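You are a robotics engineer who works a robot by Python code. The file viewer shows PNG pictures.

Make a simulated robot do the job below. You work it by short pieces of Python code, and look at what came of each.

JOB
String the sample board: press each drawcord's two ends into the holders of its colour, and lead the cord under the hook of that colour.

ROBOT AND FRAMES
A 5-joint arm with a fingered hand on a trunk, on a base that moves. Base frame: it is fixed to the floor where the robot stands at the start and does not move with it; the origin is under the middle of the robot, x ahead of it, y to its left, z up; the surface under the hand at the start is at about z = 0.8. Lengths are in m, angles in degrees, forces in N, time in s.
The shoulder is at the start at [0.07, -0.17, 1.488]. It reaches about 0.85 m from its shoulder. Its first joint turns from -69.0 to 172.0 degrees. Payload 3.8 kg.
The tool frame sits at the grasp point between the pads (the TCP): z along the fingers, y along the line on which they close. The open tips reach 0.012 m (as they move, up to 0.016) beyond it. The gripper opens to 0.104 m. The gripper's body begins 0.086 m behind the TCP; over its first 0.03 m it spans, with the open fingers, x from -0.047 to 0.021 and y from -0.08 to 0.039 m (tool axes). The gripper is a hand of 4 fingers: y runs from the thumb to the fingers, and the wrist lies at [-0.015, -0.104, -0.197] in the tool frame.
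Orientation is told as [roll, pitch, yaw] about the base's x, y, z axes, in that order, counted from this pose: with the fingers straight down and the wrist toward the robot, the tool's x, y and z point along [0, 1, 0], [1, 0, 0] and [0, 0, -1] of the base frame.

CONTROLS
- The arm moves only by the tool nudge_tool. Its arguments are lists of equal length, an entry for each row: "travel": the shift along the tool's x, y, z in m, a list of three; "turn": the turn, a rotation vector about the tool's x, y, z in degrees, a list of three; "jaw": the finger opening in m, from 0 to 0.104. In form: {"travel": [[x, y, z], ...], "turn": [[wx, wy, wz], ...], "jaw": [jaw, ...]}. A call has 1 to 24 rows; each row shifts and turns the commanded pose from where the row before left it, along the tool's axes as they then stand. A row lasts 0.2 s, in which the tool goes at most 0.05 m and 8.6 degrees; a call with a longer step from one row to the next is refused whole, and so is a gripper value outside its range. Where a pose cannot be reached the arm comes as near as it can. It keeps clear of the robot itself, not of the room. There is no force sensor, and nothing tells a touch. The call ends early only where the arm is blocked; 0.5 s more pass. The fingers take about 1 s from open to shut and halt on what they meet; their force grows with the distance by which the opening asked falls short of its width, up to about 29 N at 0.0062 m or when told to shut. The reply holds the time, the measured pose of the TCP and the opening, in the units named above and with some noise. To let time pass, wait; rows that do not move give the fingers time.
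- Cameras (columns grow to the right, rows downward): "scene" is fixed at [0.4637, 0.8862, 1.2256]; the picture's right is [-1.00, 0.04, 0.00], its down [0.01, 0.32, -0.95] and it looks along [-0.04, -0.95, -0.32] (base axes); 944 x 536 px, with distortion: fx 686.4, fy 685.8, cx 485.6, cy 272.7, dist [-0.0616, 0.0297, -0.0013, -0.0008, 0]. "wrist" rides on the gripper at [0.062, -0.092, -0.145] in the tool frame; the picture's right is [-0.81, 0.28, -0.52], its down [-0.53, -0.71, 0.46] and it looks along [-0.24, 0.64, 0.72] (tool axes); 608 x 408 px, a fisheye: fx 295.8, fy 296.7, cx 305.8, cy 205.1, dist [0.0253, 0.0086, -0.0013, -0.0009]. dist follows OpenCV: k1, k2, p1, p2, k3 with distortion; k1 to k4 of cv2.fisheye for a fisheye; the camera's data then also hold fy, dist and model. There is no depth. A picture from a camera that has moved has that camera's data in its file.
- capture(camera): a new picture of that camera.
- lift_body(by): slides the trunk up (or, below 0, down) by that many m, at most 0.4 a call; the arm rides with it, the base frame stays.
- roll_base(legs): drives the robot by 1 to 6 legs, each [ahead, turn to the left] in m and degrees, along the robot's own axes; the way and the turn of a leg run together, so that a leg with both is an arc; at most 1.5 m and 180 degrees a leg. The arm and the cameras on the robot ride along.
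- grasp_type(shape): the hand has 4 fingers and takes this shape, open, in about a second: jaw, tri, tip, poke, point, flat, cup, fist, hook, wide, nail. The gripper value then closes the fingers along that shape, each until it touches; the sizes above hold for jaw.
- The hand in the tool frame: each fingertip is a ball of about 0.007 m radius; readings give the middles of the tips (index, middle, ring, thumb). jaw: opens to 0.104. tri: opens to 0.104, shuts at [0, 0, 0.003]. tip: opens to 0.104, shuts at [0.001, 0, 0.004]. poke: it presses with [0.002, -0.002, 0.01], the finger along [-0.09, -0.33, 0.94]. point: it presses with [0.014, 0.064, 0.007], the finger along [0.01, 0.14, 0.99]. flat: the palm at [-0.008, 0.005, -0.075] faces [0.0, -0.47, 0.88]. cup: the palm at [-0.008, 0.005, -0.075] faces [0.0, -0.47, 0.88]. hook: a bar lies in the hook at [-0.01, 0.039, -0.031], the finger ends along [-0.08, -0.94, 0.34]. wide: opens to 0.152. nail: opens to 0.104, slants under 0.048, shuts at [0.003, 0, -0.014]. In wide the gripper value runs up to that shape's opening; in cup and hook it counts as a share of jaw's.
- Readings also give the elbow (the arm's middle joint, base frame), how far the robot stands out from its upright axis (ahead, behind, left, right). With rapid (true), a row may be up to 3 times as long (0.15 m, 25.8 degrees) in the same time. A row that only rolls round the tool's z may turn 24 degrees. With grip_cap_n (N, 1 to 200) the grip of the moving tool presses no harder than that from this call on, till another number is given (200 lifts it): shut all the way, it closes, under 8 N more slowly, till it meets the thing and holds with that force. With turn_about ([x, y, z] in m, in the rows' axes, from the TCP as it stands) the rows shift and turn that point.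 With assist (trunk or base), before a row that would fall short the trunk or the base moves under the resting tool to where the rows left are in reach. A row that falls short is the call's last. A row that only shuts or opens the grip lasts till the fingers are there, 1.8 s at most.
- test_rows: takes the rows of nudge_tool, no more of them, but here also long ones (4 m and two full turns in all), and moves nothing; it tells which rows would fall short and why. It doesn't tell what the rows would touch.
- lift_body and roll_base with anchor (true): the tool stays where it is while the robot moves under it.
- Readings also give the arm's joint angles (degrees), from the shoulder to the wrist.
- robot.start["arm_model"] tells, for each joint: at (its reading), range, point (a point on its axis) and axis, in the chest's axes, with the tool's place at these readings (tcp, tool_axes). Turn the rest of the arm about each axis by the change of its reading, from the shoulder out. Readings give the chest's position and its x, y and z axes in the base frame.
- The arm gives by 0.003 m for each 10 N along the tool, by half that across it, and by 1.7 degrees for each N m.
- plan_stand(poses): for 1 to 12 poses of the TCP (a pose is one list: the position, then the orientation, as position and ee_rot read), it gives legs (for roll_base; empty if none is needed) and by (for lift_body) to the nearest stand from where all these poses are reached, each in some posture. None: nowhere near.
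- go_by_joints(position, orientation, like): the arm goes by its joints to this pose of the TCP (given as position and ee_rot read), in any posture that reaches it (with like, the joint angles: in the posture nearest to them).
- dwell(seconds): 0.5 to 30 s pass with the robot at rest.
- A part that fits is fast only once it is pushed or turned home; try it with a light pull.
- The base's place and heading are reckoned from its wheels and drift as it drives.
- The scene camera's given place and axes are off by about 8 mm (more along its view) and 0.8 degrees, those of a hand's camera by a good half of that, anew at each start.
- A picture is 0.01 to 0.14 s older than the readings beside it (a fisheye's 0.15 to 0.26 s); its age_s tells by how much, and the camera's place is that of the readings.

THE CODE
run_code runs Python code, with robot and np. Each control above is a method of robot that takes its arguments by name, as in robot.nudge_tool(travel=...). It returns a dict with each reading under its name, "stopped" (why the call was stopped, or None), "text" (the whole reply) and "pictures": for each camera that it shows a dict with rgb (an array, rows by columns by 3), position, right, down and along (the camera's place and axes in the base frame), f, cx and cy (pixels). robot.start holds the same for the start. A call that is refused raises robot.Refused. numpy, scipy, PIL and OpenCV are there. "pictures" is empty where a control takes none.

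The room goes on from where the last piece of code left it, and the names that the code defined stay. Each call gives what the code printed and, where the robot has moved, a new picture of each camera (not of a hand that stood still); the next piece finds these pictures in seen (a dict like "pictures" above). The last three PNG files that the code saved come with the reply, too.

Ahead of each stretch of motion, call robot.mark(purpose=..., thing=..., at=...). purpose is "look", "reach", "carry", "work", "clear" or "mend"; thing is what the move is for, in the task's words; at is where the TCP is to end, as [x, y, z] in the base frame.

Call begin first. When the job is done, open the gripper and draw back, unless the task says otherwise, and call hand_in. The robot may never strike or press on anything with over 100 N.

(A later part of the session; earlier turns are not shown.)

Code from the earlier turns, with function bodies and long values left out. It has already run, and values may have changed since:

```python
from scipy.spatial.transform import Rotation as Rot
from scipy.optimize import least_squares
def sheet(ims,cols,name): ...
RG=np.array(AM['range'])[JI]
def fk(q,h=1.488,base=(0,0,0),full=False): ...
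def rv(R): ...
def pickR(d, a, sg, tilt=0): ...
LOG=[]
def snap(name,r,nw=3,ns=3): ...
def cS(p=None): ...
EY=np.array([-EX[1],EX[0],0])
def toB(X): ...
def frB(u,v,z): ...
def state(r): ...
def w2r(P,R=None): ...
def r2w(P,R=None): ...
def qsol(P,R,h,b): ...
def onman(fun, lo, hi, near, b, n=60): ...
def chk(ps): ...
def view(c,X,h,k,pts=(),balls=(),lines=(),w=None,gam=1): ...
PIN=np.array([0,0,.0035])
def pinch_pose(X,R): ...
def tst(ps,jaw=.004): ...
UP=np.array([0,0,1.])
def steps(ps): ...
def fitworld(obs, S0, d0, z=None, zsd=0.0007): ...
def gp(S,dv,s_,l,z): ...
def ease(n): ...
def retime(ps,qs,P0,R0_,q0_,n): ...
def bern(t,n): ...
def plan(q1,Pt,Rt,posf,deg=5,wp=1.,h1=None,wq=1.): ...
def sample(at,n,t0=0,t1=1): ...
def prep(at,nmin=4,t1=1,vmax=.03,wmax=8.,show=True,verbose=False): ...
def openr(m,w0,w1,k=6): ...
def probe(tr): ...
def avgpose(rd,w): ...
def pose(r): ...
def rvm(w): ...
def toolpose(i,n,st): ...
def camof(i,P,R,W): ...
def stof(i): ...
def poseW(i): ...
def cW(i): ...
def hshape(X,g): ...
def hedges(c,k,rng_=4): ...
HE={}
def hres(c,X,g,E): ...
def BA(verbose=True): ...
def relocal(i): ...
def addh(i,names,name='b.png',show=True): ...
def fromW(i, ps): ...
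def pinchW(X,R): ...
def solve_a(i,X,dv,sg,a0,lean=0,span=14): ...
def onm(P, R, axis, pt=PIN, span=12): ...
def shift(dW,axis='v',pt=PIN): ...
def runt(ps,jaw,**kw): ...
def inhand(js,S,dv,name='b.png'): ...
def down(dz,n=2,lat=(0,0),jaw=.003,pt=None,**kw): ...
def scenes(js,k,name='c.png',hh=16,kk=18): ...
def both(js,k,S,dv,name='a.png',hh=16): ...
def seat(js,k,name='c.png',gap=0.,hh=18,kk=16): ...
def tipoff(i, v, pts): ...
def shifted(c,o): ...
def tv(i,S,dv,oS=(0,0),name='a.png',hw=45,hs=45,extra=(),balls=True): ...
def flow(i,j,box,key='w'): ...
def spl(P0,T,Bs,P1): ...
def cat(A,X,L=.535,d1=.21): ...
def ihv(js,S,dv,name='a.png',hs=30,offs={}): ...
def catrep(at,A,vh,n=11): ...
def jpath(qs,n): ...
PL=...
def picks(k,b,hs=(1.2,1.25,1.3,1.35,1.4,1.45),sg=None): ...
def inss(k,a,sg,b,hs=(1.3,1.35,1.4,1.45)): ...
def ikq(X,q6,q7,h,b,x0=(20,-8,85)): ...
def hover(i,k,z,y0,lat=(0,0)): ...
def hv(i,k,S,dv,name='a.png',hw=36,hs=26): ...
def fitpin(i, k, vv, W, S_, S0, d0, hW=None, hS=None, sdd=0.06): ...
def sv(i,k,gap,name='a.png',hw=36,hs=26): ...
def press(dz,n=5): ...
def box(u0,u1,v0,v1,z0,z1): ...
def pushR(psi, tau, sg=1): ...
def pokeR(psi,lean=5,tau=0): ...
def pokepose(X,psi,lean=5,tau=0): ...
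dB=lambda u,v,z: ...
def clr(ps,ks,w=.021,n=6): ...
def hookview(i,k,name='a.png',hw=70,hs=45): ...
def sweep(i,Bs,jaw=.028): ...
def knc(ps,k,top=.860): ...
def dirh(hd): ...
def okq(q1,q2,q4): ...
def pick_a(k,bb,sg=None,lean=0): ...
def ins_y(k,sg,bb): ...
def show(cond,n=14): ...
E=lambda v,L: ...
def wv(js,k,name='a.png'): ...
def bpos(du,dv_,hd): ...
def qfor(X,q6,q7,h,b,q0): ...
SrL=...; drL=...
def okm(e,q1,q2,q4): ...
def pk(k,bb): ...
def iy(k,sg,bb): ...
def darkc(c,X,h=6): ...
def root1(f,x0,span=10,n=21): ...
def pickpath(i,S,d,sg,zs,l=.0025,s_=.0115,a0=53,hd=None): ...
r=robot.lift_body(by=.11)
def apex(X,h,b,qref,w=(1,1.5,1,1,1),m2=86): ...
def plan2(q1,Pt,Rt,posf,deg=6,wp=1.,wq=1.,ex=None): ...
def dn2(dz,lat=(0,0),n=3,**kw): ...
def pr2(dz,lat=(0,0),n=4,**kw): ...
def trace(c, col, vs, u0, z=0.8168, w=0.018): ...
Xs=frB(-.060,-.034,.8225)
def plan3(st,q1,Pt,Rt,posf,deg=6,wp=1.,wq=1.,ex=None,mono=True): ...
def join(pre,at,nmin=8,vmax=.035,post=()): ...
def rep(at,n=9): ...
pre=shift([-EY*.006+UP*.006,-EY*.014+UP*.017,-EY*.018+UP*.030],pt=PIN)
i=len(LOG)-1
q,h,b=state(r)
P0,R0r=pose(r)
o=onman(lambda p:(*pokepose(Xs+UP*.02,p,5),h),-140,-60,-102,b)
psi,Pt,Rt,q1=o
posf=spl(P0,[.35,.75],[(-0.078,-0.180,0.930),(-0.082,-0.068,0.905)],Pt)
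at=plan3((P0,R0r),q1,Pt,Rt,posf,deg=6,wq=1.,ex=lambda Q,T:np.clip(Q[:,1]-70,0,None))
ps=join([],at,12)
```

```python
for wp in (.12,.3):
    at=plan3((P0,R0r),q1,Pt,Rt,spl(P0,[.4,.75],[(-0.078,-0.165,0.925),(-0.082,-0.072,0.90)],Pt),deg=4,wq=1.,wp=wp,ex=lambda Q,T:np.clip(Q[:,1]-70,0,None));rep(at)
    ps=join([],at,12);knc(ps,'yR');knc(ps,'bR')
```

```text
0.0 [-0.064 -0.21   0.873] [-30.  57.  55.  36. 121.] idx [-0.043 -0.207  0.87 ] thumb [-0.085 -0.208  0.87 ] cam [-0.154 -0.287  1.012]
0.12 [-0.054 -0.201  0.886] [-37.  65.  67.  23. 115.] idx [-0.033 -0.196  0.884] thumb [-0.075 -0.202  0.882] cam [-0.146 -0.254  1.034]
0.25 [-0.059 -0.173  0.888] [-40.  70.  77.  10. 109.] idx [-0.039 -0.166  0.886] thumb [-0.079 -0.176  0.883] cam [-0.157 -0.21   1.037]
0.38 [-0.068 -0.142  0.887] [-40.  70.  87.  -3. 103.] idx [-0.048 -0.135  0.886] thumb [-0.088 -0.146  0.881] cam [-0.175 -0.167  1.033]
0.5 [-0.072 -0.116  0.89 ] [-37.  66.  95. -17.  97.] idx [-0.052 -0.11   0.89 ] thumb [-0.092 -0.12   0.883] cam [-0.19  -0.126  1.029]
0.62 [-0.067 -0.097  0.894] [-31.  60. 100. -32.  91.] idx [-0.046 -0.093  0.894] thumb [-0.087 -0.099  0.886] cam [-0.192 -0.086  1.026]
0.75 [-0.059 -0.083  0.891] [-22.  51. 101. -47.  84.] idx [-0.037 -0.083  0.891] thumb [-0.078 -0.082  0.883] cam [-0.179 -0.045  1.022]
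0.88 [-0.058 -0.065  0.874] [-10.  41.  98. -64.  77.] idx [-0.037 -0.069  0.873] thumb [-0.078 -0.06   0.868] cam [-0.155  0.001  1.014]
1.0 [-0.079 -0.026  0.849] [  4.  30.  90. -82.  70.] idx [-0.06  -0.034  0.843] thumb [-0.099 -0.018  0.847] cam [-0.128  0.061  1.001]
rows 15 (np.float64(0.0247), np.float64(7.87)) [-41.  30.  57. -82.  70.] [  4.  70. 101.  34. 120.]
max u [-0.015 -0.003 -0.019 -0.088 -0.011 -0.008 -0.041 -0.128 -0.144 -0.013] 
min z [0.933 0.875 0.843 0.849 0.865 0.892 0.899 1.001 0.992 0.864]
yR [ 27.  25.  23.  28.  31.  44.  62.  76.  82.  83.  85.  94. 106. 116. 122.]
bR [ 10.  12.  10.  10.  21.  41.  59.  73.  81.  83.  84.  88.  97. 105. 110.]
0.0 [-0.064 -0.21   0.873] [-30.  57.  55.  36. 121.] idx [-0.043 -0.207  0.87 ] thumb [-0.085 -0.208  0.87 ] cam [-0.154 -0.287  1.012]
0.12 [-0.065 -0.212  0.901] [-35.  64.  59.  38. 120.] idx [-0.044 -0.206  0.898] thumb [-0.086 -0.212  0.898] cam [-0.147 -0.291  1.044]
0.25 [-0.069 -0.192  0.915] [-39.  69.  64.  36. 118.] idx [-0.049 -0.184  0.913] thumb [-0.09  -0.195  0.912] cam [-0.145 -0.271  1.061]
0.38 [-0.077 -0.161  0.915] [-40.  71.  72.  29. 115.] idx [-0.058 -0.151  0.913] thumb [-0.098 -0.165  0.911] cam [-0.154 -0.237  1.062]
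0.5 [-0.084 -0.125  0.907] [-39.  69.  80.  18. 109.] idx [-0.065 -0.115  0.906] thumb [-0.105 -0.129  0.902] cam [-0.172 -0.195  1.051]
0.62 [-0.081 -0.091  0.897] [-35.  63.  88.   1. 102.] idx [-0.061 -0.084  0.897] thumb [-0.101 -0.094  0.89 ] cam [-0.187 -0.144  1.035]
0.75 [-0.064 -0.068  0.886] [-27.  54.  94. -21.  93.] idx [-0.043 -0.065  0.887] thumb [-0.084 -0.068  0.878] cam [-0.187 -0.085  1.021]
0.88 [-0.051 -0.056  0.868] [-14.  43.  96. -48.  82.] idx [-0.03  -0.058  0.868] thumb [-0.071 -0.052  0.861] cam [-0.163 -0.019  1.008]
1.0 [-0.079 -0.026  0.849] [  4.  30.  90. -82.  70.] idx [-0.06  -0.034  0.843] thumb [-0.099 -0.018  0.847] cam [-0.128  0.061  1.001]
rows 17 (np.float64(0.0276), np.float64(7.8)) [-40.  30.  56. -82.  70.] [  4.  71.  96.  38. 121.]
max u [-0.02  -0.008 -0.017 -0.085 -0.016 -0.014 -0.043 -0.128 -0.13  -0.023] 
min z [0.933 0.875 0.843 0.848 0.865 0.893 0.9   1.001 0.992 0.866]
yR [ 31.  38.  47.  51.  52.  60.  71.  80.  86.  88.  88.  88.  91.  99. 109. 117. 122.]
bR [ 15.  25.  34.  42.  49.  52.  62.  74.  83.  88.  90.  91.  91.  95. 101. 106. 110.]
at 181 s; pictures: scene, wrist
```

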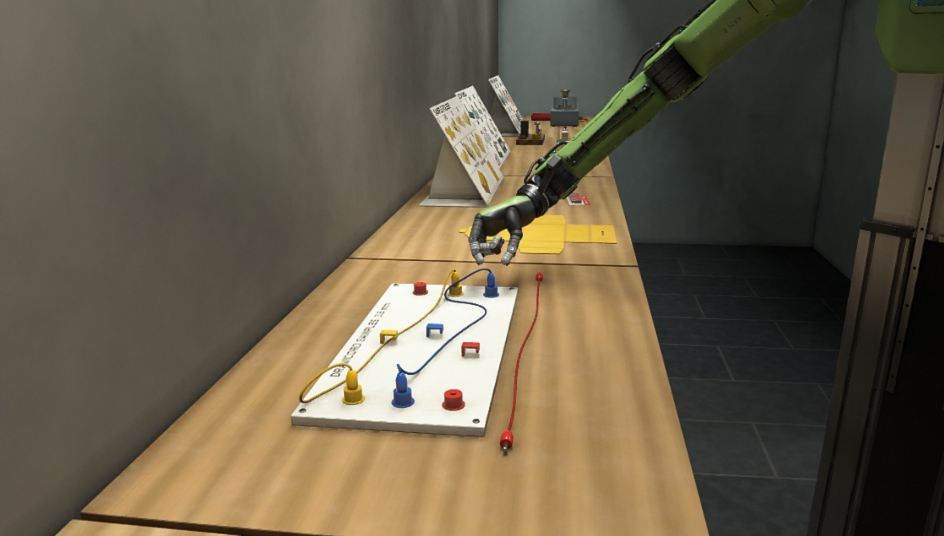

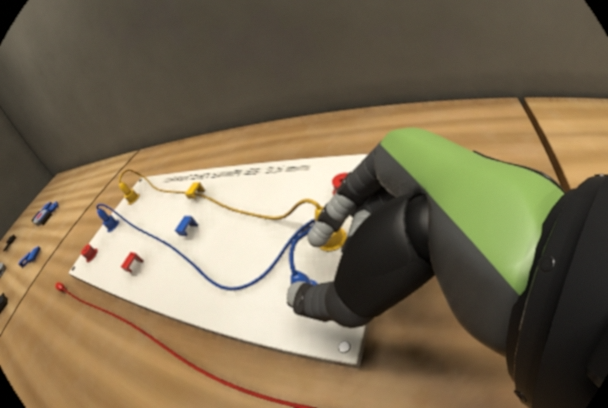

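```python
runt(ps+ps[-1:],.028)
snap('over bhook',r,4,4);i=len(LOG)-1
addh(i,['hrL'],show=False);o=hookview(i,'b')
```

```text
t 185.4 stopped None P [ 0.4299 -0.0514  0.8479] B [-0.0805 -0.0263  0.8479] e [-0.2, 5.1, -31.6] w 0.0314 q [  3.4  29.8  89.9 -81.6  69.4] h 1.3551
["joints allow a turn about the tool's z of: [0.0, 0.0]"]
  err mm [-1.6  0.1 -0.9] deg [-0.1   0.15  0.31]
98 n [0. 0. 0. 0. 0. 0.] {'hrL': 0}
tips [[-0.0619 -0.0328  0.8429]
 [-0.1014 -0.0181  0.8474]]
at 185 s; pictures: scene, wrist, a.png
```

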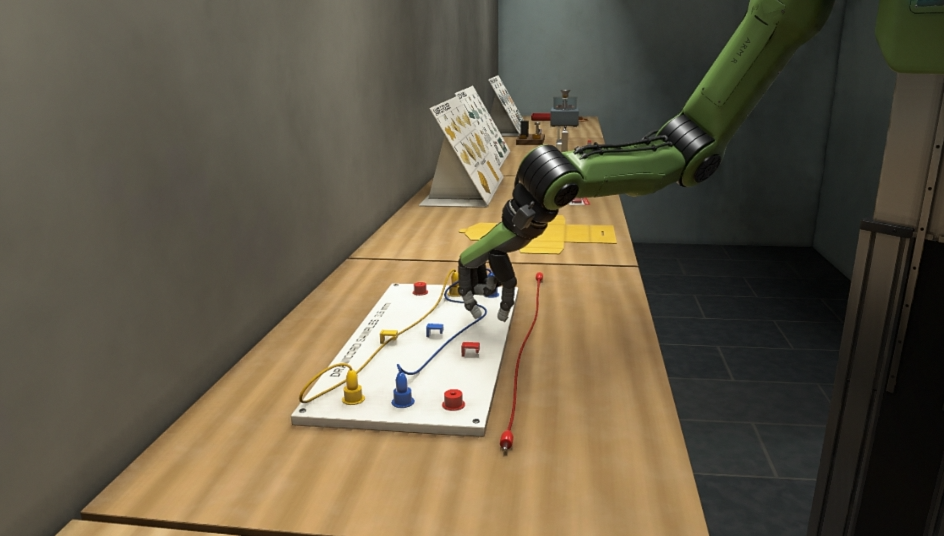

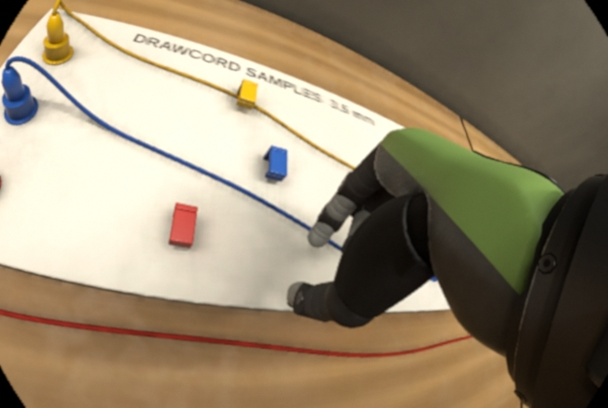

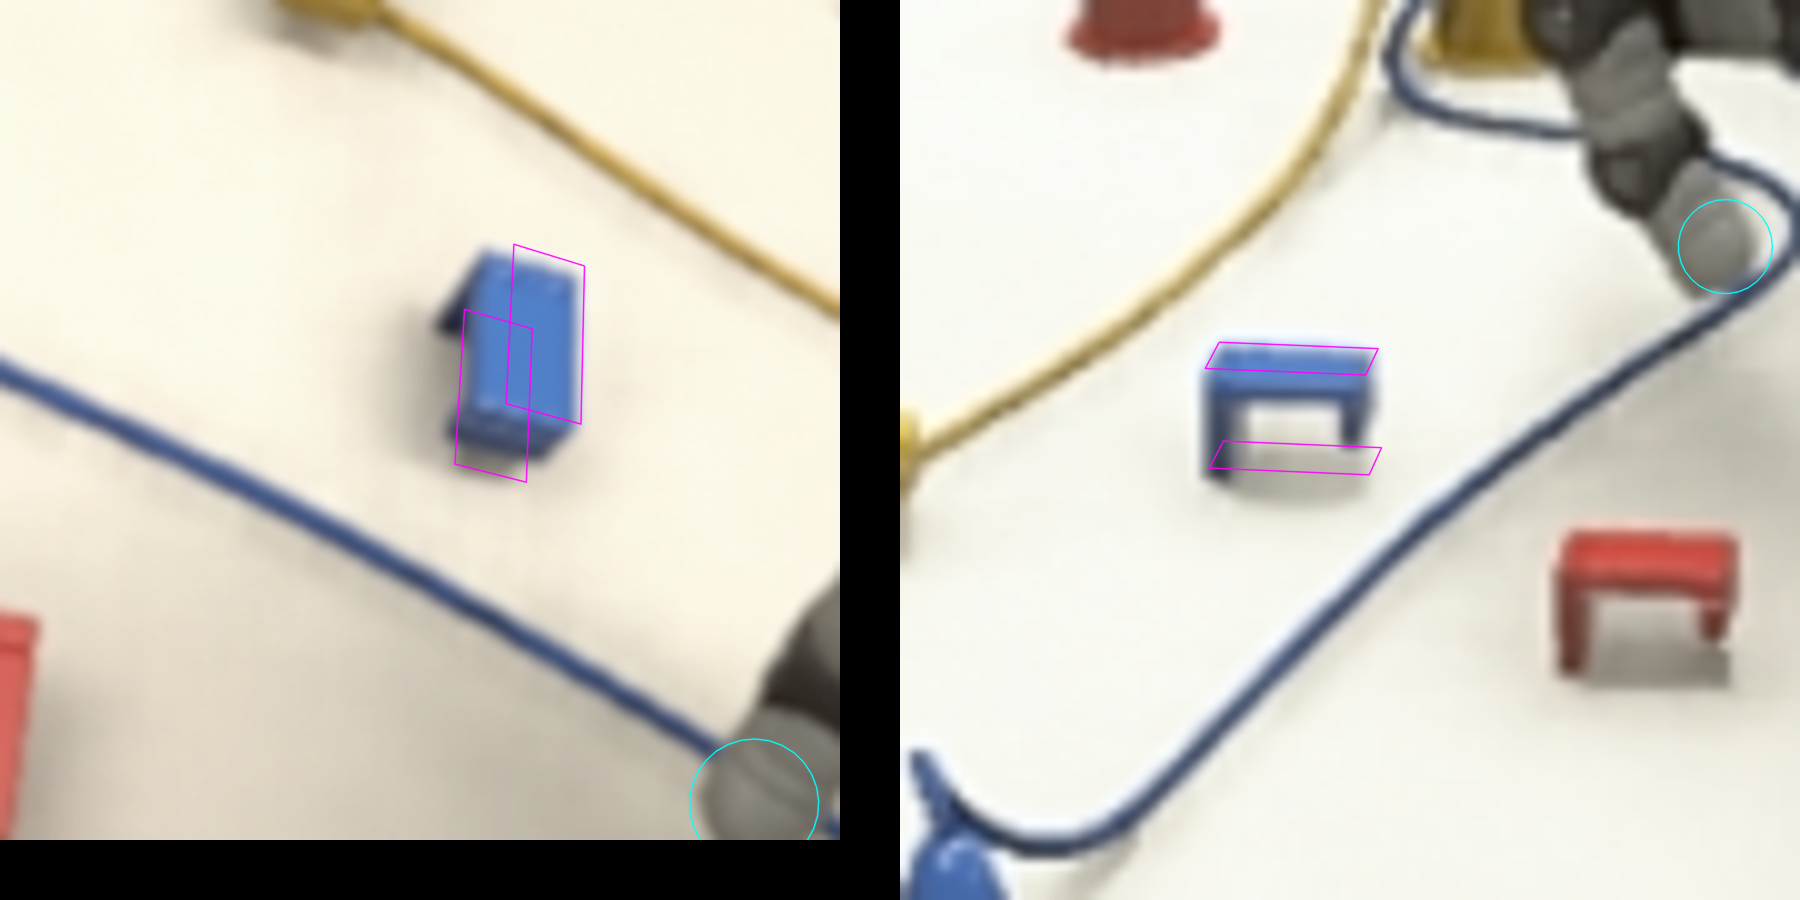

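```python
robot.mark(purpose='work',thing='blue drawcord under the blue hook',at=[float(x) for x in w2r(frB(-.018,-.027,.828))])
sweep(i,[(-.061,-.033,.833),(-.059,-.033,.826),(-.055,-.033,.8232),(-.047,-.033,.8228),(-.037,-.033,.8228),(-.027,-.033,.8228),(-.017,-.033,.8228),(-.008,-.033,.8228),(-.002,-.033,.8228),(0.0,-.033,.8228),(0.0,-.033,.8228)])
snap('pushed b',r,4,4);i=len(LOG)-1
o=hookview(i,'b',hw=75,hs=45)
```

```text
turns [ 1.7  2.7  2.8  2.1  1.4  0.7  0.2 -0.2 -0.3 -0.4 -0.4]
t 188.0 stopped None P [ 0.4915 -0.0619  0.8285] B [-0.018  -0.0265  0.8285] e [0.0, 5.1, -32.3] w 0.0296 q [ 14.1  29.5  70.2 -71.6  64.7] h 1.355
["joints allow a turn about the tool's z of: [0.0, 0.0]"]
  err mm [ 0.6 -0.2  0.8] deg [ 0.13  0.01 -0.37]
tips [[ 0.0017 -0.0346  0.8221]
 [-0.0388 -0.018   0.828 ]]
at 188 s; pictures: scene, wrist, a.png
```

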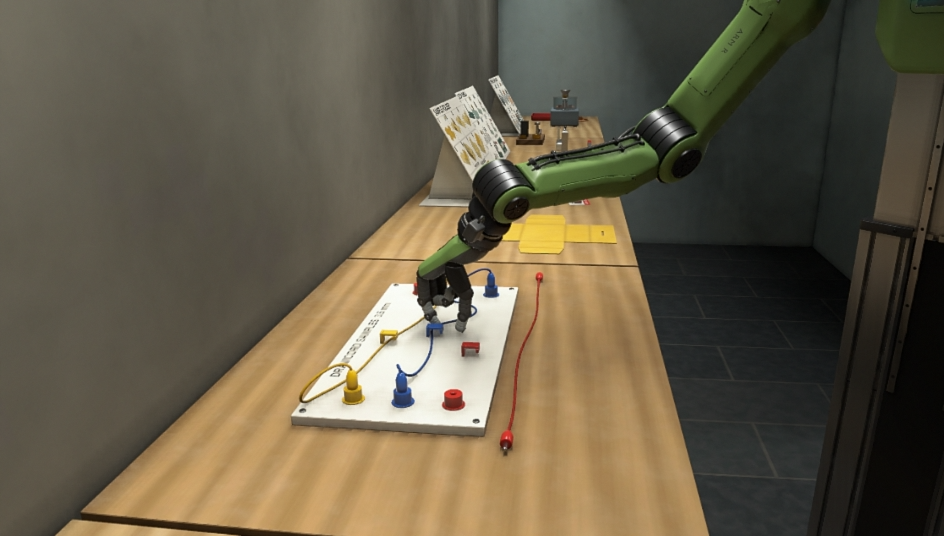

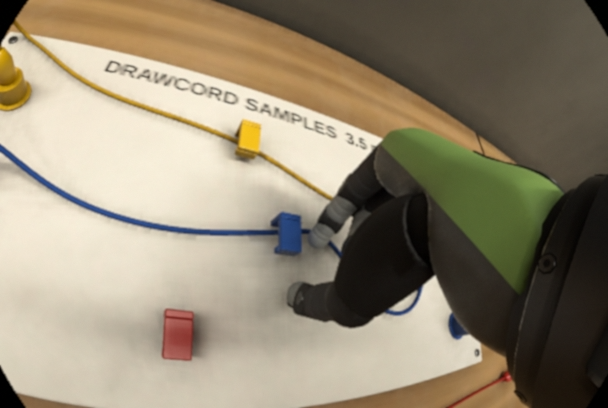

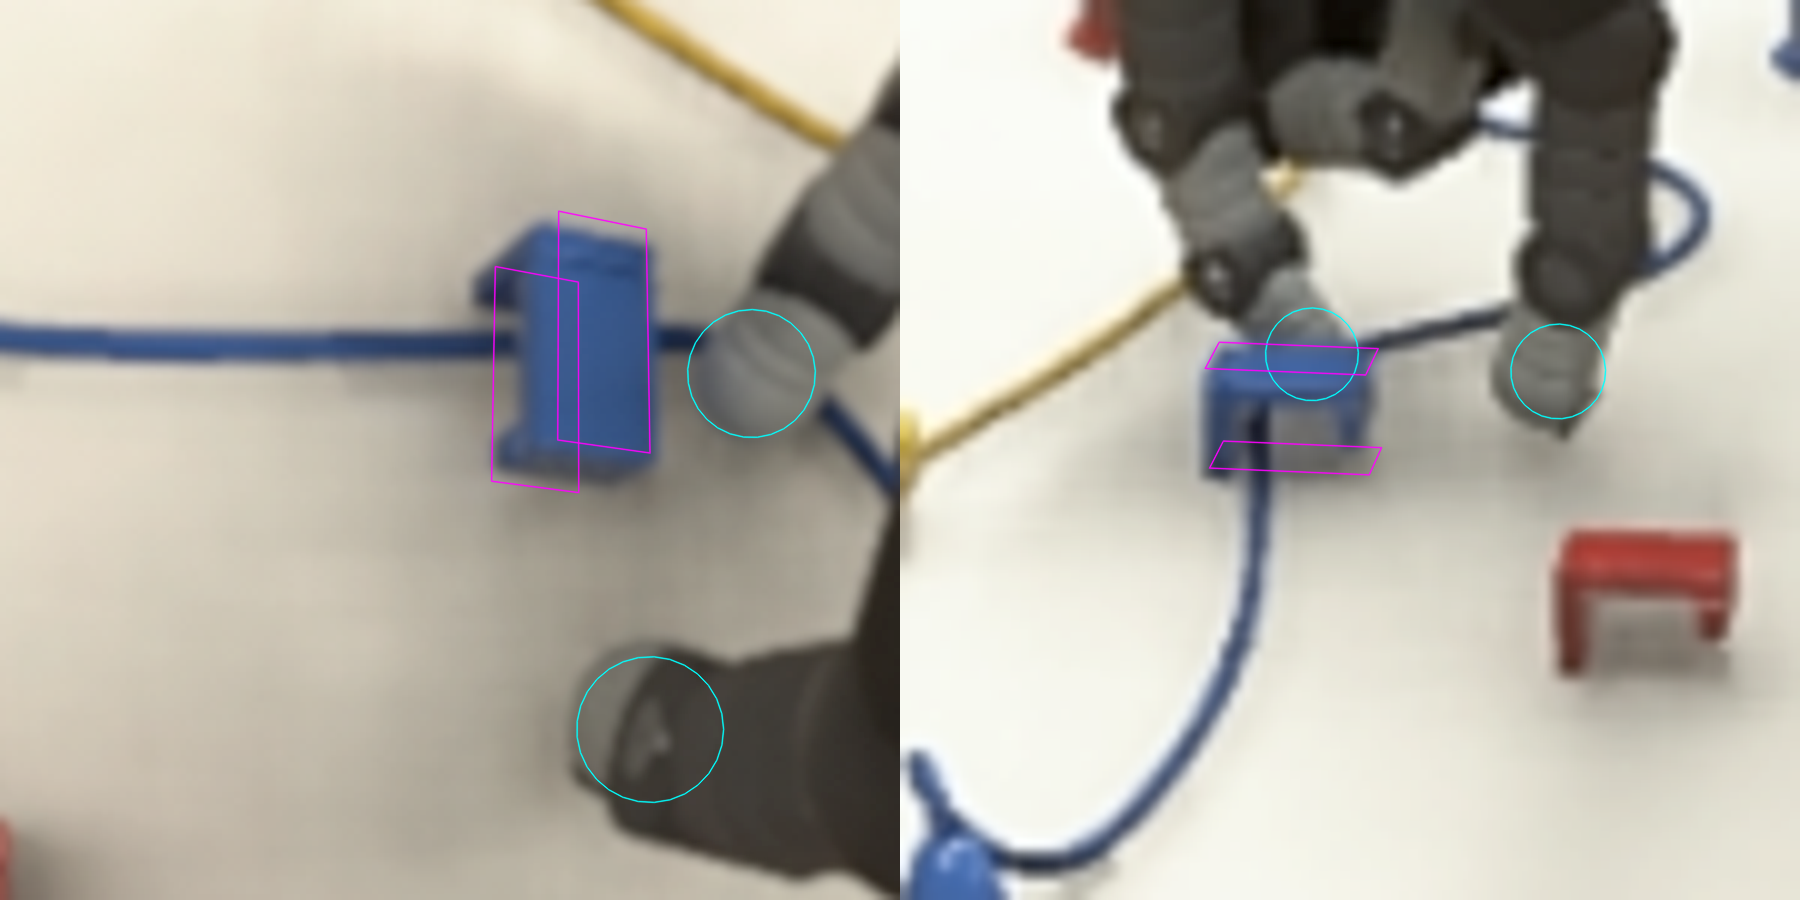

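```python
sweep(i,[(.006,-.038,.8224),(.010,-.043,.8224),(.011,-.045,.8224),(.011,-.045,.8224)])
snap('pushed2 b',r,4,4);i=len(LOG)-1
o=hookview(i,'b',hw=75,hs=45)
print(trace(cW(i),'y',[.07,.055,.045,.038],.077,w=.012),trace(cW(i),'y',[.005,-.005,-.02],.058,w=.008))
print(trace(cS(LOG[i]['s']),'y',[.07,.055,.045,.038],.077,w=.012))
c=cW(i);X=frB(.062,.021,.822)
sheet([view(c,X,30,14,gam=.8,lines=box(.05,.074,.014,.028,.815,.831)),view(cS(LOG[i]['s']),X,21,20,gam=.8,lines=box(.05,.074,.014,.028,.815,.831))],2,'b.png')
```

```text
turns [-1.1 -2.5 -3.1 -3.1]
t 188.8 stopped None P [ 0.5007 -0.0721  0.8286] B [-0.0073 -0.0351  0.8286] e [0.0, 4.9, -35.0] w 0.0291 q [ 15.6  30.2  67.2 -71.   66.3] h 1.3551
["joints allow a turn about the tool's z of: [0.0, 0.0]"]
  err mm [ 1.1  0.6 -0.3] deg [-0.04 -0.22  0.31]
tips [[ 0.0113 -0.044   0.8234]
 [-0.0276 -0.0257  0.828 ]]
[(0.0719, 0.07), (0.0701, 0.055), (0.0687, 0.045), (0.0677, 0.038)] [(0.0599, 0.005), (0.0564, -0.005), (0.0502, -0.02)]
[(0.0716, 0.07), (0.0697, 0.055), (0.0683, 0.045), (0.0673, 0.038)]
at 189 s; pictures: scene, wrist, a.png, b.png
```

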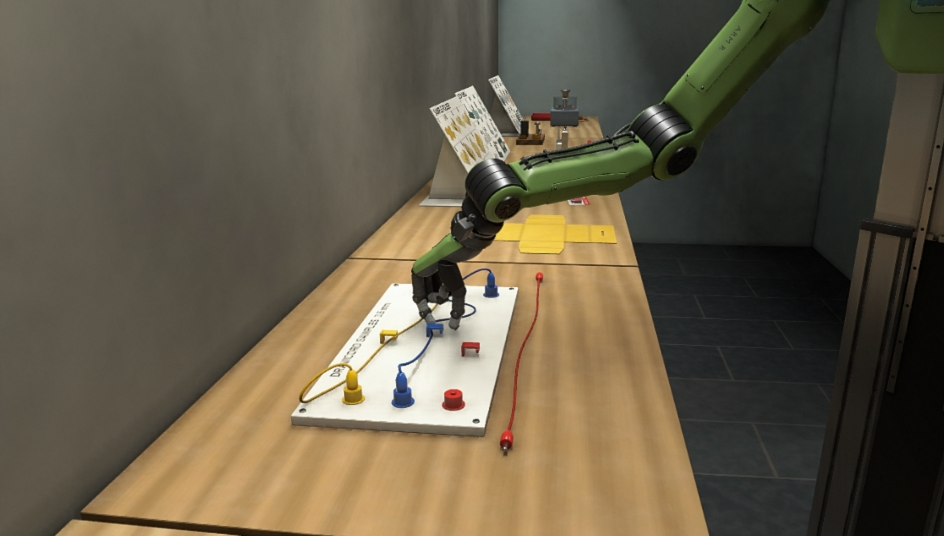

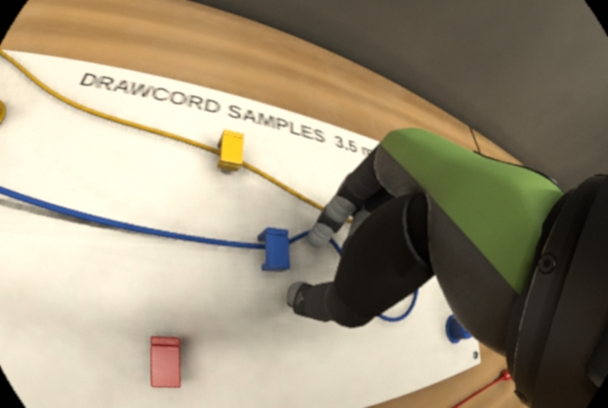

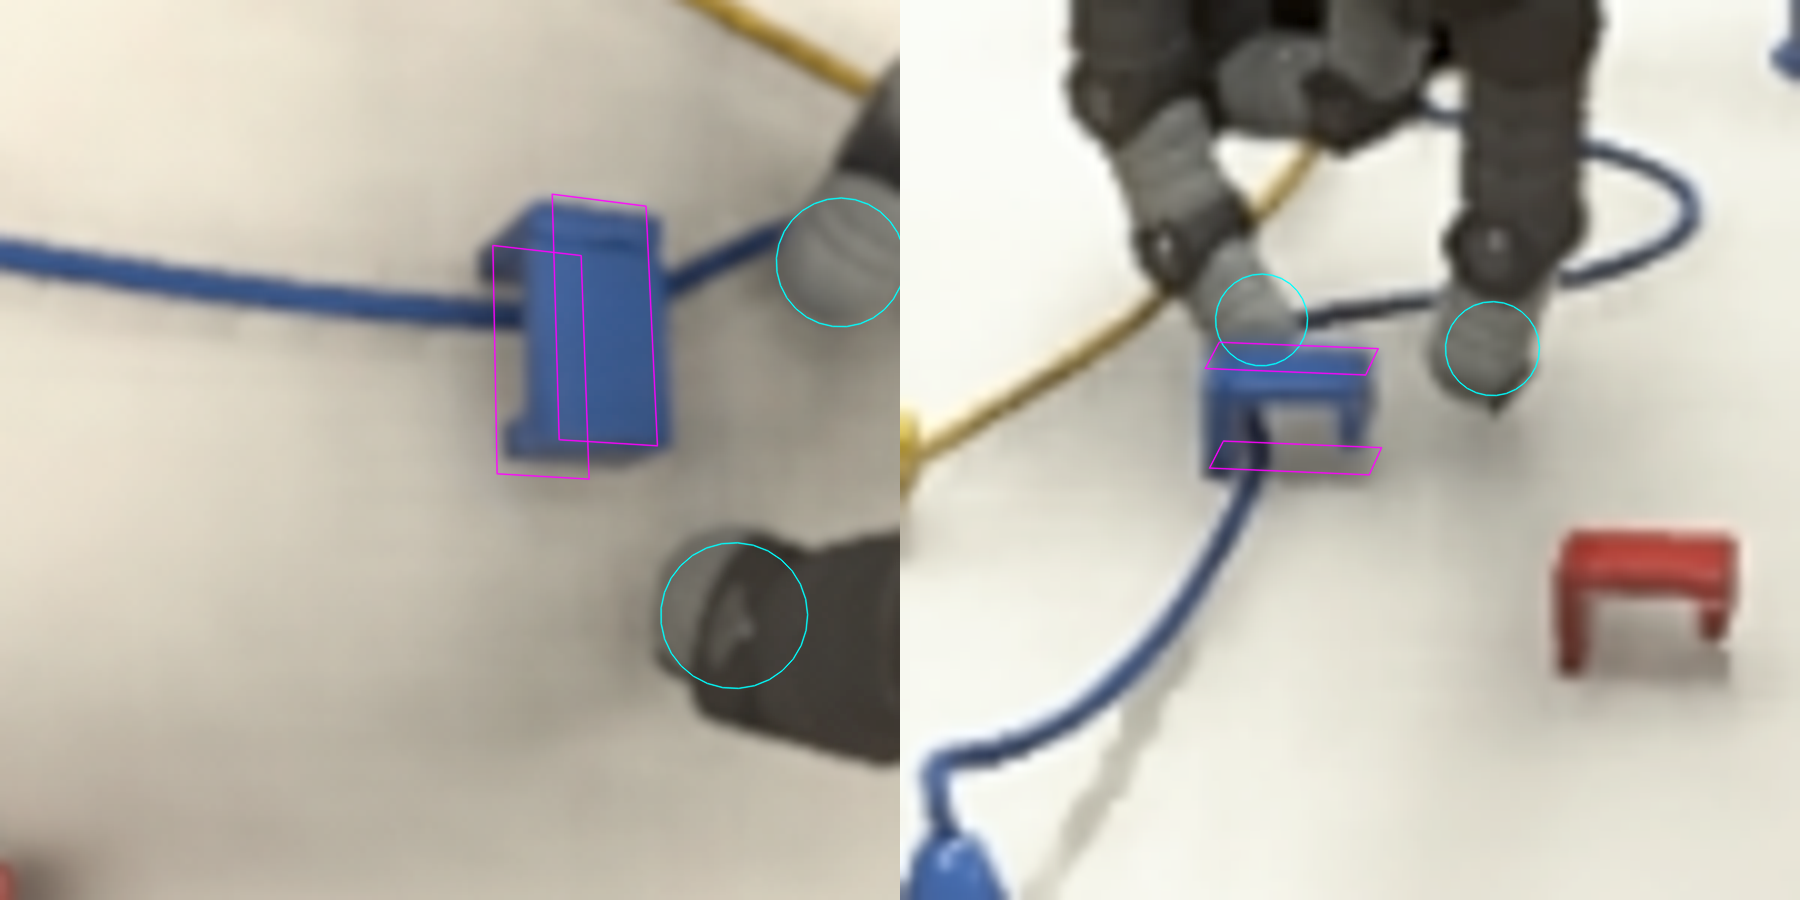

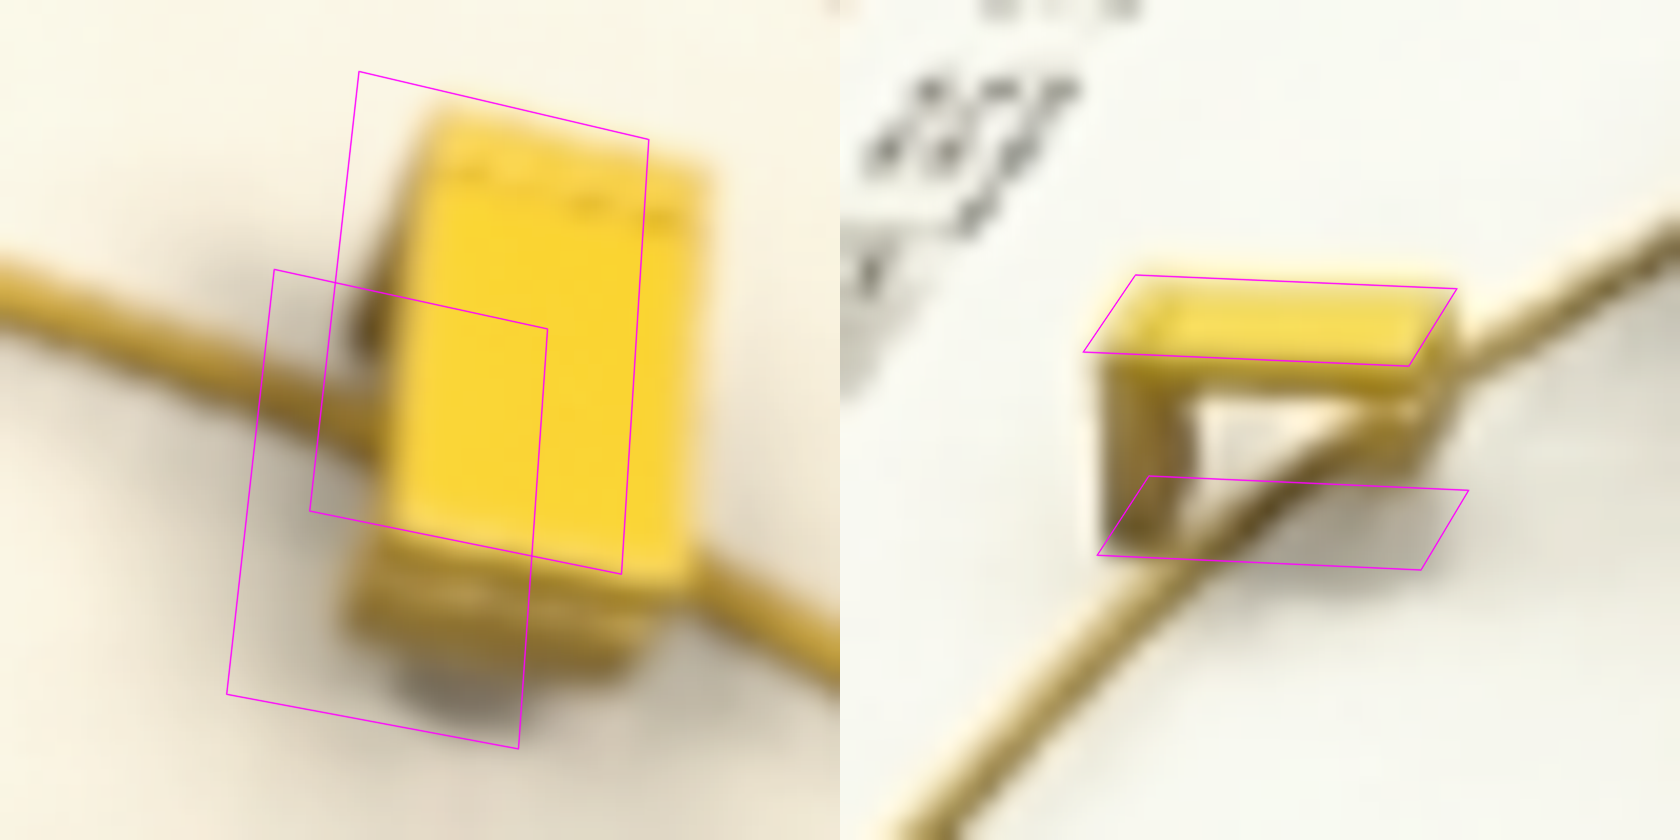

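```python
q,h,b=state(r);P0,R0r=pose(r)
drh=np.r_[drL[:2],0]/np.linalg.norm(drL[:2])
Xp=gp(SrL,drh,.0115,.001,.8075+.0037)
o=onman(lambda a:(*pinch_pose(Xp+UP*.02,pickR(drh,a,1)),h),42,70,53,b);a_,Pt,Rt,q1=o;print(a_,q1,q)
posf=spl(P0,[.2,.5,.8],[(-0.017,-0.030,0.872),(-0.070,0.085,0.905),(-0.122,0.205,0.875)],Pt)
at=plan3((P0,R0r),q1,Pt,Rt,posf,deg=7,wq=1.);rep(at,13)
ps=join([],at,12,vmax=.04);knc(ps,'bL');knc(ps,'rL',top=.83)
```

```text
51.977017868959365 [  9.345    6.98    76.9338 -35.6722  61.291 ] [ 15.6  30.2  67.2 -71.   66.3]
0.0 [-0.007 -0.035  0.829] [ 16.  30.  67. -71.  66.] idx [ 0.011 -0.044  0.823] thumb [-0.026 -0.026  0.826] cam [-0.052  0.055  0.981]
0.08 [-0.009 -0.039  0.847] [ 12.  32.  74. -73.  65.] idx [ 0.01  -0.047  0.842] thumb [-0.029 -0.031  0.844] cam [-0.065  0.051  0.996]
0.17 [-0.014 -0.035  0.866] [ 10.  33.  81. -74.  64.] idx [ 0.006 -0.042  0.862] thumb [-0.034 -0.028  0.862] cam [-0.082  0.053  1.011]
0.25 [-0.023 -0.018  0.882] [  8.  33.  87. -74.  63.] idx [-0.003 -0.024  0.878] thumb [-0.043 -0.013  0.877] cam [-0.101  0.061  1.026]
0.33 [-0.036  0.01   0.894] [  6.  32.  92. -73.  62.] idx [-0.015  0.006  0.891] thumb [-0.056  0.014  0.889] cam [-0.123  0.077  1.039]
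0.42 [-0.052  0.045  0.901] [  6.  29.  95. -71.  62.] idx [-0.031  0.043  0.898] thumb [-0.073  0.049  0.896] cam [-0.146  0.096  1.05 ]
0.5 [-0.07   0.085  0.904] [  6.  25.  97. -68.  61.] idx [-0.049  0.084  0.901] thumb [-0.09   0.088  0.899] cam [-0.167  0.117  1.056]
0.58 [-0.087  0.124  0.902] [  6.  21.  97. -65.  61.] idx [-0.066  0.124  0.899] thumb [-0.108  0.127  0.898] cam [-0.185  0.138  1.056]
0.67 [-0.103  0.16   0.896] [  7.  17.  95. -60.  61.] idx [-0.082  0.161  0.893] thumb [-0.124  0.162  0.892] cam [-0.199  0.157  1.051]
0.75 [-0.116  0.19   0.884] [  7.  13.  92. -54.  61.] idx [-0.095  0.191  0.881] thumb [-0.137  0.192  0.88 ] cam [-0.21   0.174  1.04 ]
0.83 [-0.125  0.213  0.869] [  8.  10.  88. -48.  61.] idx [-0.104  0.215  0.865] thumb [-0.146  0.216  0.865] cam [-0.217  0.187  1.024]
0.92 [-0.13   0.229  0.851] [  9.   8.  82. -42.  61.] idx [-0.109  0.232  0.848] thumb [-0.151  0.232  0.848] cam [-0.222  0.195  1.006]
1.0 [-0.133  0.241  0.834] [  9.   7.  77. -36.  61.] idx [-0.112  0.244  0.831] thumb [-0.154  0.244  0.831] cam [-0.225  0.201  0.986]
rows 13 (np.float64(0.0371), np.float64(5.6)) [  6.   7.  70. -74.  61.] [ 14.  33.  97. -36.  66.]
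max u [ 0.034  0.042  0.024 -0.04   0.026  0.013 -0.022 -0.058 -0.097  0.011] 
min z [0.909 0.861 0.832 0.832 0.843 0.864 0.876 0.986 0.98  0.83 ]
bL [198. 204. 199. 176. 147. 119.  95.  79.  73.  70.  72.  75.  78.]
rL [201. 208. 202. 178. 150. 122.  97.  70.  50.  42.  32.  25.  25.]
at 189 s; pictures: scene, wrist
```

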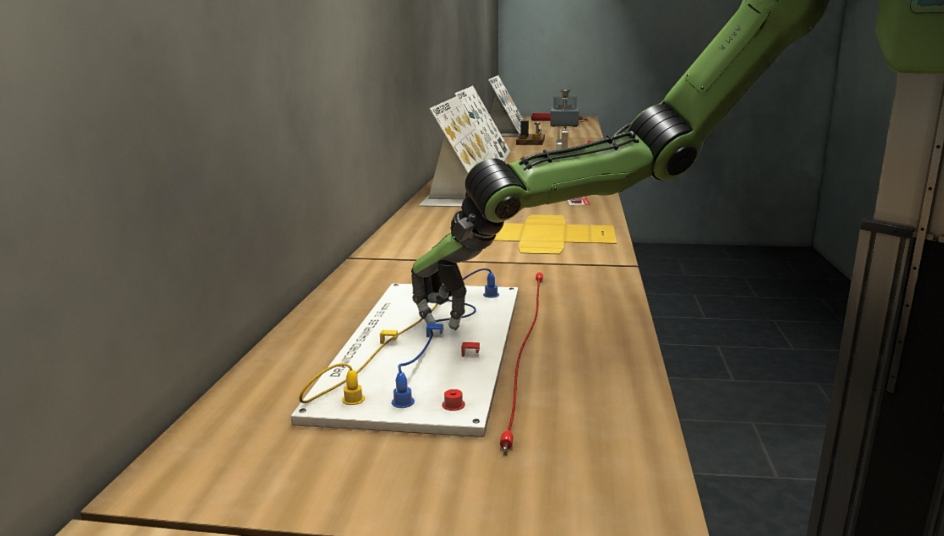

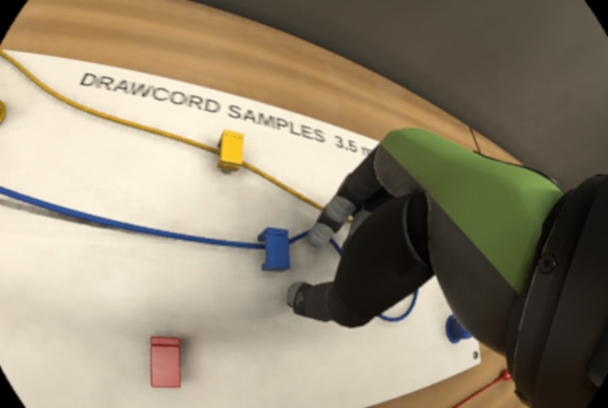

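```python
def boardclr(P,R,op=.021):
    # capsule model against the board's box and the table; P,R in the world
    dy=op-.021;seg=[([0,op,.004],[.002,.034+dy*.8,-.012],.0072),([.002,.034+dy*.8,-.012],[.005,.044+dy*.5,-.031],.008),([-.011,.036+dy*.4,-.028],[-.011,.02,-.035],.0085),([-.027,.034+dy*.4,-.029],[-.027,.018,-.038],.0085),([-.027,.034+dy*.4,-.029],[-.027,.034,-.07],.0085)];out=[]
    for a_,b_,rad in seg:
        X=toB(np.array([P+R@(np.array(a_)*(1-t)+np.array(b_)*t) for t in np.linspace(0,1,6)]))
        d=np.maximum(np.maximum([-.105,-.235,.79]-X,X-[.125,.235,.815]),0);out.append(np.linalg.norm(d,axis=1).min()-rad)
    return np.round(np.array(out)*1e3,1)
for a in (52,58,62,66,70,74):
    R=pickR(drh,a,1);print(a,'open',boardclr(gp(SrL,drh,.0115,.002,.811)-R@PIN,R),'closed',boardclr(gp(SrL,drh,.0115,.002,.809)-R@PIN,R,.0105))
b0=np.array(b);AS=np.arange(46,78,2.);RP={k:np.array([pickR(PL[k][1],a,PL[k][2]) for a in AS]) for k in ('f','rR','rL')}
def leg(b0,d,t):
    th=np.radians(b0[2]+t/2);c=d*(np.sinc(np.radians(t)/2/np.pi));return (b0[0]+c*np.cos(th),b0[1]+c*np.sin(th),b0[2]+t)
for d in (-.1,-.05,0,.05,.1,.15):
  for t in (-20,-10,0,10,20,30):
    bb=leg(b0,d,t);o=dict(rL=pk('rL',bb),irL=iy('rL',1,bb),rR=pk('rR',bb),irR=iy('rR',-1,bb))
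    print(d,t,{k:('%.2f:%d..%.2f:%d'%(v[0]+v[-1]) if v else '-') for k,v in o.items()})
```

```text
52 open [-1.8  1.5  5.6 -3.5 -3.5] closed [ 1.   0.2  3.6 -5.5 -5.5]
58 open [-0.9  2.4  8.4  0.8  0.8] closed [ 1.8  1.1  6.4 -1.2 -1.2]
62 open [-0.3  3.  10.1  3.5  3.5] closed [2.3 1.7 8.1 1.5 1.5]
66 open [ 0.3  3.6 11.8  6.2  6.2] closed [2.8 2.4 9.8 4.2 4.2]
70 open [ 0.7  4.3 13.3  8.8  8.8] closed [ 3.4  3.  11.3  6.8  6.8]
74 open [ 1.   4.9 14.7 11.3 11.3] closed [ 3.9  3.7 12.7  9.3  9.3]
-0.1 -20 {'rL': '-', 'irL': '-', 'rR': '1.23:67..1.38:75', 'irR': '1.23:34..1.27:34'}
-0.1 -10 {'rL': '1.23:51..1.30:51', 'irL': '1.23:-13..1.30:-13', 'rR': '1.20:57..1.40:75', 'irR': '1.20:34..1.30:37'}
-0.1 0 {'rL': '1.25:53..1.35:51', 'irL': '1.25:-13..1.35:-13', 'rR': '1.23:47..1.43:75', 'irR': '1.15:25..1.32:43'}
-0.1 10 {'rL': '1.25:57..1.38:51', 'irL': '1.25:-13..1.38:-10', 'rR': '1.30:47..1.43:73', 'irR': '1.15:4..1.30:55'}
-0.1 20 {'rL': '1.25:69..1.32:55', 'irL': '1.23:-10..1.40:-4', 'rR': '1.38:51..1.40:59', 'irR': '1.15:-28..1.23:-7'}
-0.1 30 {'rL': '1.27:47..1.32:73', 'irL': '1.15:-19..1.43:1', 'rR': '1.40:49..1.40:49', 'irR': '1.25:-34..1.30:-4'}
-0.05 -20 {'rL': '-', 'irL': '-', 'rR': '1.23:63..1.40:75', 'irR': '1.23:34..1.32:34'}
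-0.05 -10 {'rL': '1.27:51..1.38:51', 'irL': '1.25:-13..1.38:-13', 'rR': '1.15:47..1.43:75', 'irR': '1.18:31..1.35:40'}
-0.05 0 {'rL': '1.27:53..1.40:51', 'irL': '1.27:-13..1.40:-10', 'rR': '1.25:47..1.43:75', 'irR': '1.20:58..1.35:46'}
-0.05 10 {'rL': '1.27:57..1.40:47', 'irL': '1.27:-10..1.43:-7', 'rR': '1.32:51..1.38:65', 'irR': '1.15:-13..1.30:61'}
-0.05 20 {'rL': '1.25:73..1.30:63', 'irL': '1.20:-10..1.45:-4', 'rR': '-', 'irR': '1.20:-37..1.25:7'}
-0.05 30 {'rL': '1.23:47..1.32:59', 'irL': '1.25:37..1.45:4', 'rR': '-', 'irR': '1.32:-25..1.32:-10'}
0 -20 {'rL': '-', 'irL': '-', 'rR': '1.20:57..1.40:75', 'irR': '1.23:31..1.35:37'}
0 -10 {'rL': '1.27:51..1.43:53', 'irL': '1.27:-13..1.43:-13', 'rR': '1.20:47..1.40:75', 'irR': '1.15:28..1.38:40'}
0 0 {'rL': '1.30:53..1.43:51', 'irL': '1.30:-10..1.45:-10', 'rR': '1.27:49..1.32:59', 'irR': '1.15:7..1.35:52'}
0 10 {'rL': '1.27:57..1.32:49', 'irL': '1.27:-7..1.45:-7', 'rR': '-', 'irR': '1.18:-25..1.23:79'}
0 20 {'rL': '1.25:47..1.27:71', 'irL': '1.23:16..1.45:1', 'rR': '-', 'irR': '1.23:-52..1.27:-1'}
0 30 {'rL': '1.23:53..1.32:65', 'irL': '1.27:43..1.45:10', 'rR': '-', 'irR': '1.32:-4..1.35:-16'}
0.05 -20 {'rL': '-', 'irL': '-', 'rR': '1.15:49..1.40:75', 'irR': '1.20:31..1.40:37'}
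0.05 -10 {'rL': '1.30:53..1.45:53', 'irL': '1.30:-13..1.45:-13', 'rR': '1.23:47..1.35:73', 'irR': '1.20:61..1.40:43'}
0.05 0 {'rL': '1.30:53..1.45:49', 'irL': '1.30:-10..1.45:-10', 'rR': '-', 'irR': '1.15:-10..1.38:52'}
0.05 10 {'rL': '1.27:51..1.27:51', 'irL': '1.25:-7..1.45:-4', 'rR': '-', 'irR': '1.23:-28..1.23:-28'}
0.05 20 {'rL': '1.15:47..1.27:71', 'irL': '1.25:40..1.45:4', 'rR': '-', 'irR': '1.30:-49..1.30:-7'}
0.05 30 {'rL': '1.25:61..1.32:73', 'irL': '1.30:49..1.45:16', 'rR': '-', 'irR': '1.35:-10..1.38:-22'}
0.1 -20 {'rL': '-', 'irL': '-', 'rR': '1.18:47..1.38:75', 'irR': '1.18:40..1.43:37'}
0.1 -10 {'rL': '1.30:53..1.45:53', 'irL': '1.30:-13..1.45:-13', 'rR': '-', 'irR': '1.23:70..1.40:46'}
0.1 0 {'rL': '1.30:51..1.45:49', 'irL': '1.30:-10..1.45:-10', 'rR': '-', 'irR': '1.18:-19..1.35:61'}
0.1 10 {'rL': '-', 'irL': '1.23:7..1.45:-1', 'rR': '-', 'irR': '-'}
0.1 20 {'rL': '1.20:57..1.25:65', 'irL': '1.30:37..1.45:10', 'rR': '-', 'irR': '1.32:-16..1.35:-31'}
0.1 30 {'rL': '1.27:69..1.30:73', 'irL': '1.15:-49..1.45:22', 'rR': '-', 'irR': '1.38:-19..1.38:-19'}
0.15 -20 {'rL': '-', 'irL': '-', 'rR': '-', 'irR': '1.20:64..1.43:40'}
0.15 -10 {'rL': '1.30:53..1.45:55', 'irL': '1.30:-16..1.45:-16', 'rR': '-', 'irR': '1.23:79..1.40:52'}
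0.15 0 {'rL': '1.30:49..1.45:47', 'irL': '1.27:-7..1.45:-7', 'rR': '-', 'irR': '1.20:91..1.27:79'}
0.15 10 {'rL': '-', 'irL': '1.27:22..1.45:1', 'rR': '-', 'irR': '1.30:-61..1.30:-28'}
0.15 20 {'rL': '-', 'irL': '1.35:34..1.45:13', 'rR': '-', 'irR': '1.35:-22..1.38:-34'}
0.15 30 {'rL': '-', 'irL': '1.40:37..1.45:28', 'rR': '-', 'irR': '1.38:-19..1.40:-25'}
at 189 s; pictures: none, as the robot has not moved
```

```python
for hd in (65,70,75,80.6,85,88,91,95):
  for tl in (-8,0,8):
    d=dirh(hd);Xp=gp(SrL,drh,.0115,.002,.811)
    try:
        a=root1(lambda a:qsol(*pinch_pose(Xp,pickR(d,a,1,tl)),h,b)[0],60,25,26);R=pickR(d,a,1,tl)
        print(hd,tl,'a',round(a,1),qsol(*pinch_pose(Xp,R),h,b)[1].round(),'y.z',round(R[2,1],2),'open',boardclr(Xp-R@PIN,R),'closed',boardclr(Xp-UP*.002-R@PIN,R,.0105))
    except RuntimeError:print(hd,tl,'-')
```

```text
65 -8 -
65 0 -
65 8 -
70 -8 -
70 0 -
70 8 -
75 -8 -
75 0 a 35.9 [  7.   7.  66. -12.  74.] y.z 0.0 open [-4.6 -1.3 -2.9 -8.5 -8.5] closed [-0.5 -1.3 -4.9 -4.9 -5.2]
75 8 a 52.6 [ 12.   7.  72. -40.  68.] y.z -0.14 open [-6.3 -3.3  0.6 -7.9 -7.9] closed [-2.5 -3.3 -0.8 -6.  -6. ]
80.6 -8 a 41.6 [  7.   7.  66. -10.  63.] y.z 0.14 open [-0.   4.4  5.1 -6.4 -6.4] closed [ 3.1  2.7  2.5 -8.5 -8.5]
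80.6 0 a 51.5 [ 10.   7.  72. -31.  61.] y.z -0.0 open [-1.9  1.4  5.3 -3.9 -3.9] closed [ 1.   0.2  3.3 -5.9 -5.9]
80.6 8 a 62.4 [ 16.   6.  71. -49.  57.] y.z -0.14 open [-2.  -1.5  5.1 -1.1 -1.1] closed [-1.2 -2.   3.7 -2.5 -2.5]
85 -8 a 50.9 [  8.   7.  70. -21.  55.] y.z 0.14 open [2.2 6.1 9.9 0.4 0.4] closed [ 4.2  4.   7.3 -2.2 -2.2]
85 0 a 59.0 [ 12.   6.  72. -38.  53.] y.z 0.0 open [1.  3.4 8.9 1.5 1.5] closed [ 2.5  1.8  6.9 -0.5 -0.5]
85 8 a 67.6 [ 18.   6.  70. -53.  50.] y.z -0.14 open [1.1 1.4 7.2 2.3 2.3] closed [1.3 0.5 5.8 0.9 0.9]
88 -8 a 56.0 [  9.   7.  72. -26.  50.] y.z 0.14 open [ 3.7  7.6 12.3  4.   4. ] closed [5.3 5.2 9.7 1.4 1.4]
88 0 a 63.1 [ 13.   6.  72. -41.  49.] y.z 0.0 open [ 3.   5.1 10.6  4.3  4.3] closed [3.8 3.3 8.6 2.3 2.3]
88 8 a 70.6 [ 20.   6.  69. -55.  46.] y.z -0.14 open [3.2 3.6 8.3 4.2 4.2] closed [3.2 2.4 6.9 2.8 2.8]
91 -8 a 60.4 [ 10.   6.  72. -30.  46.] y.z 0.14 open [ 5.3  9.2 14.3  7.   7. ] closed [ 6.6  6.6 11.7  4.4  4.4]
91 0 a 66.7 [ 15.   6.  72. -44.  44.] y.z 0.0 open [ 4.8  7.1 12.1  6.7  6.7] closed [ 5.3  5.  10.1  4.7  4.7]
91 8 a 73.2 [ 21.   6.  68. -56.  42.] y.z -0.14 open [5.1 5.9 9.2 5.8 5.8] closed [5.  4.3 7.8 4.4 4.4]
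95 -8 a 65.5 [ 11.   6.  73. -34.  40.] y.z 0.14 open [ 7.4 11.5 16.4 10.5 10.5] closed [ 8.5  8.6 13.8  7.9  7.9]
95 0 a 70.9 [ 16.   6.  71. -47.  38.] y.z 0.0 open [ 7.1  9.8 13.7  9.3  9.3] closed [ 7.4  7.3 11.7  7.3  7.3]
95 8 a 76.3 [ 22.   5.  66. -57.  36.] y.z -0.14 open [ 7.5  8.9 10.2  7.7  7.7] closed [7.2 6.9 8.8 6.3 6.3]
at 189 s; pictures: none, as the robot has not moved
```

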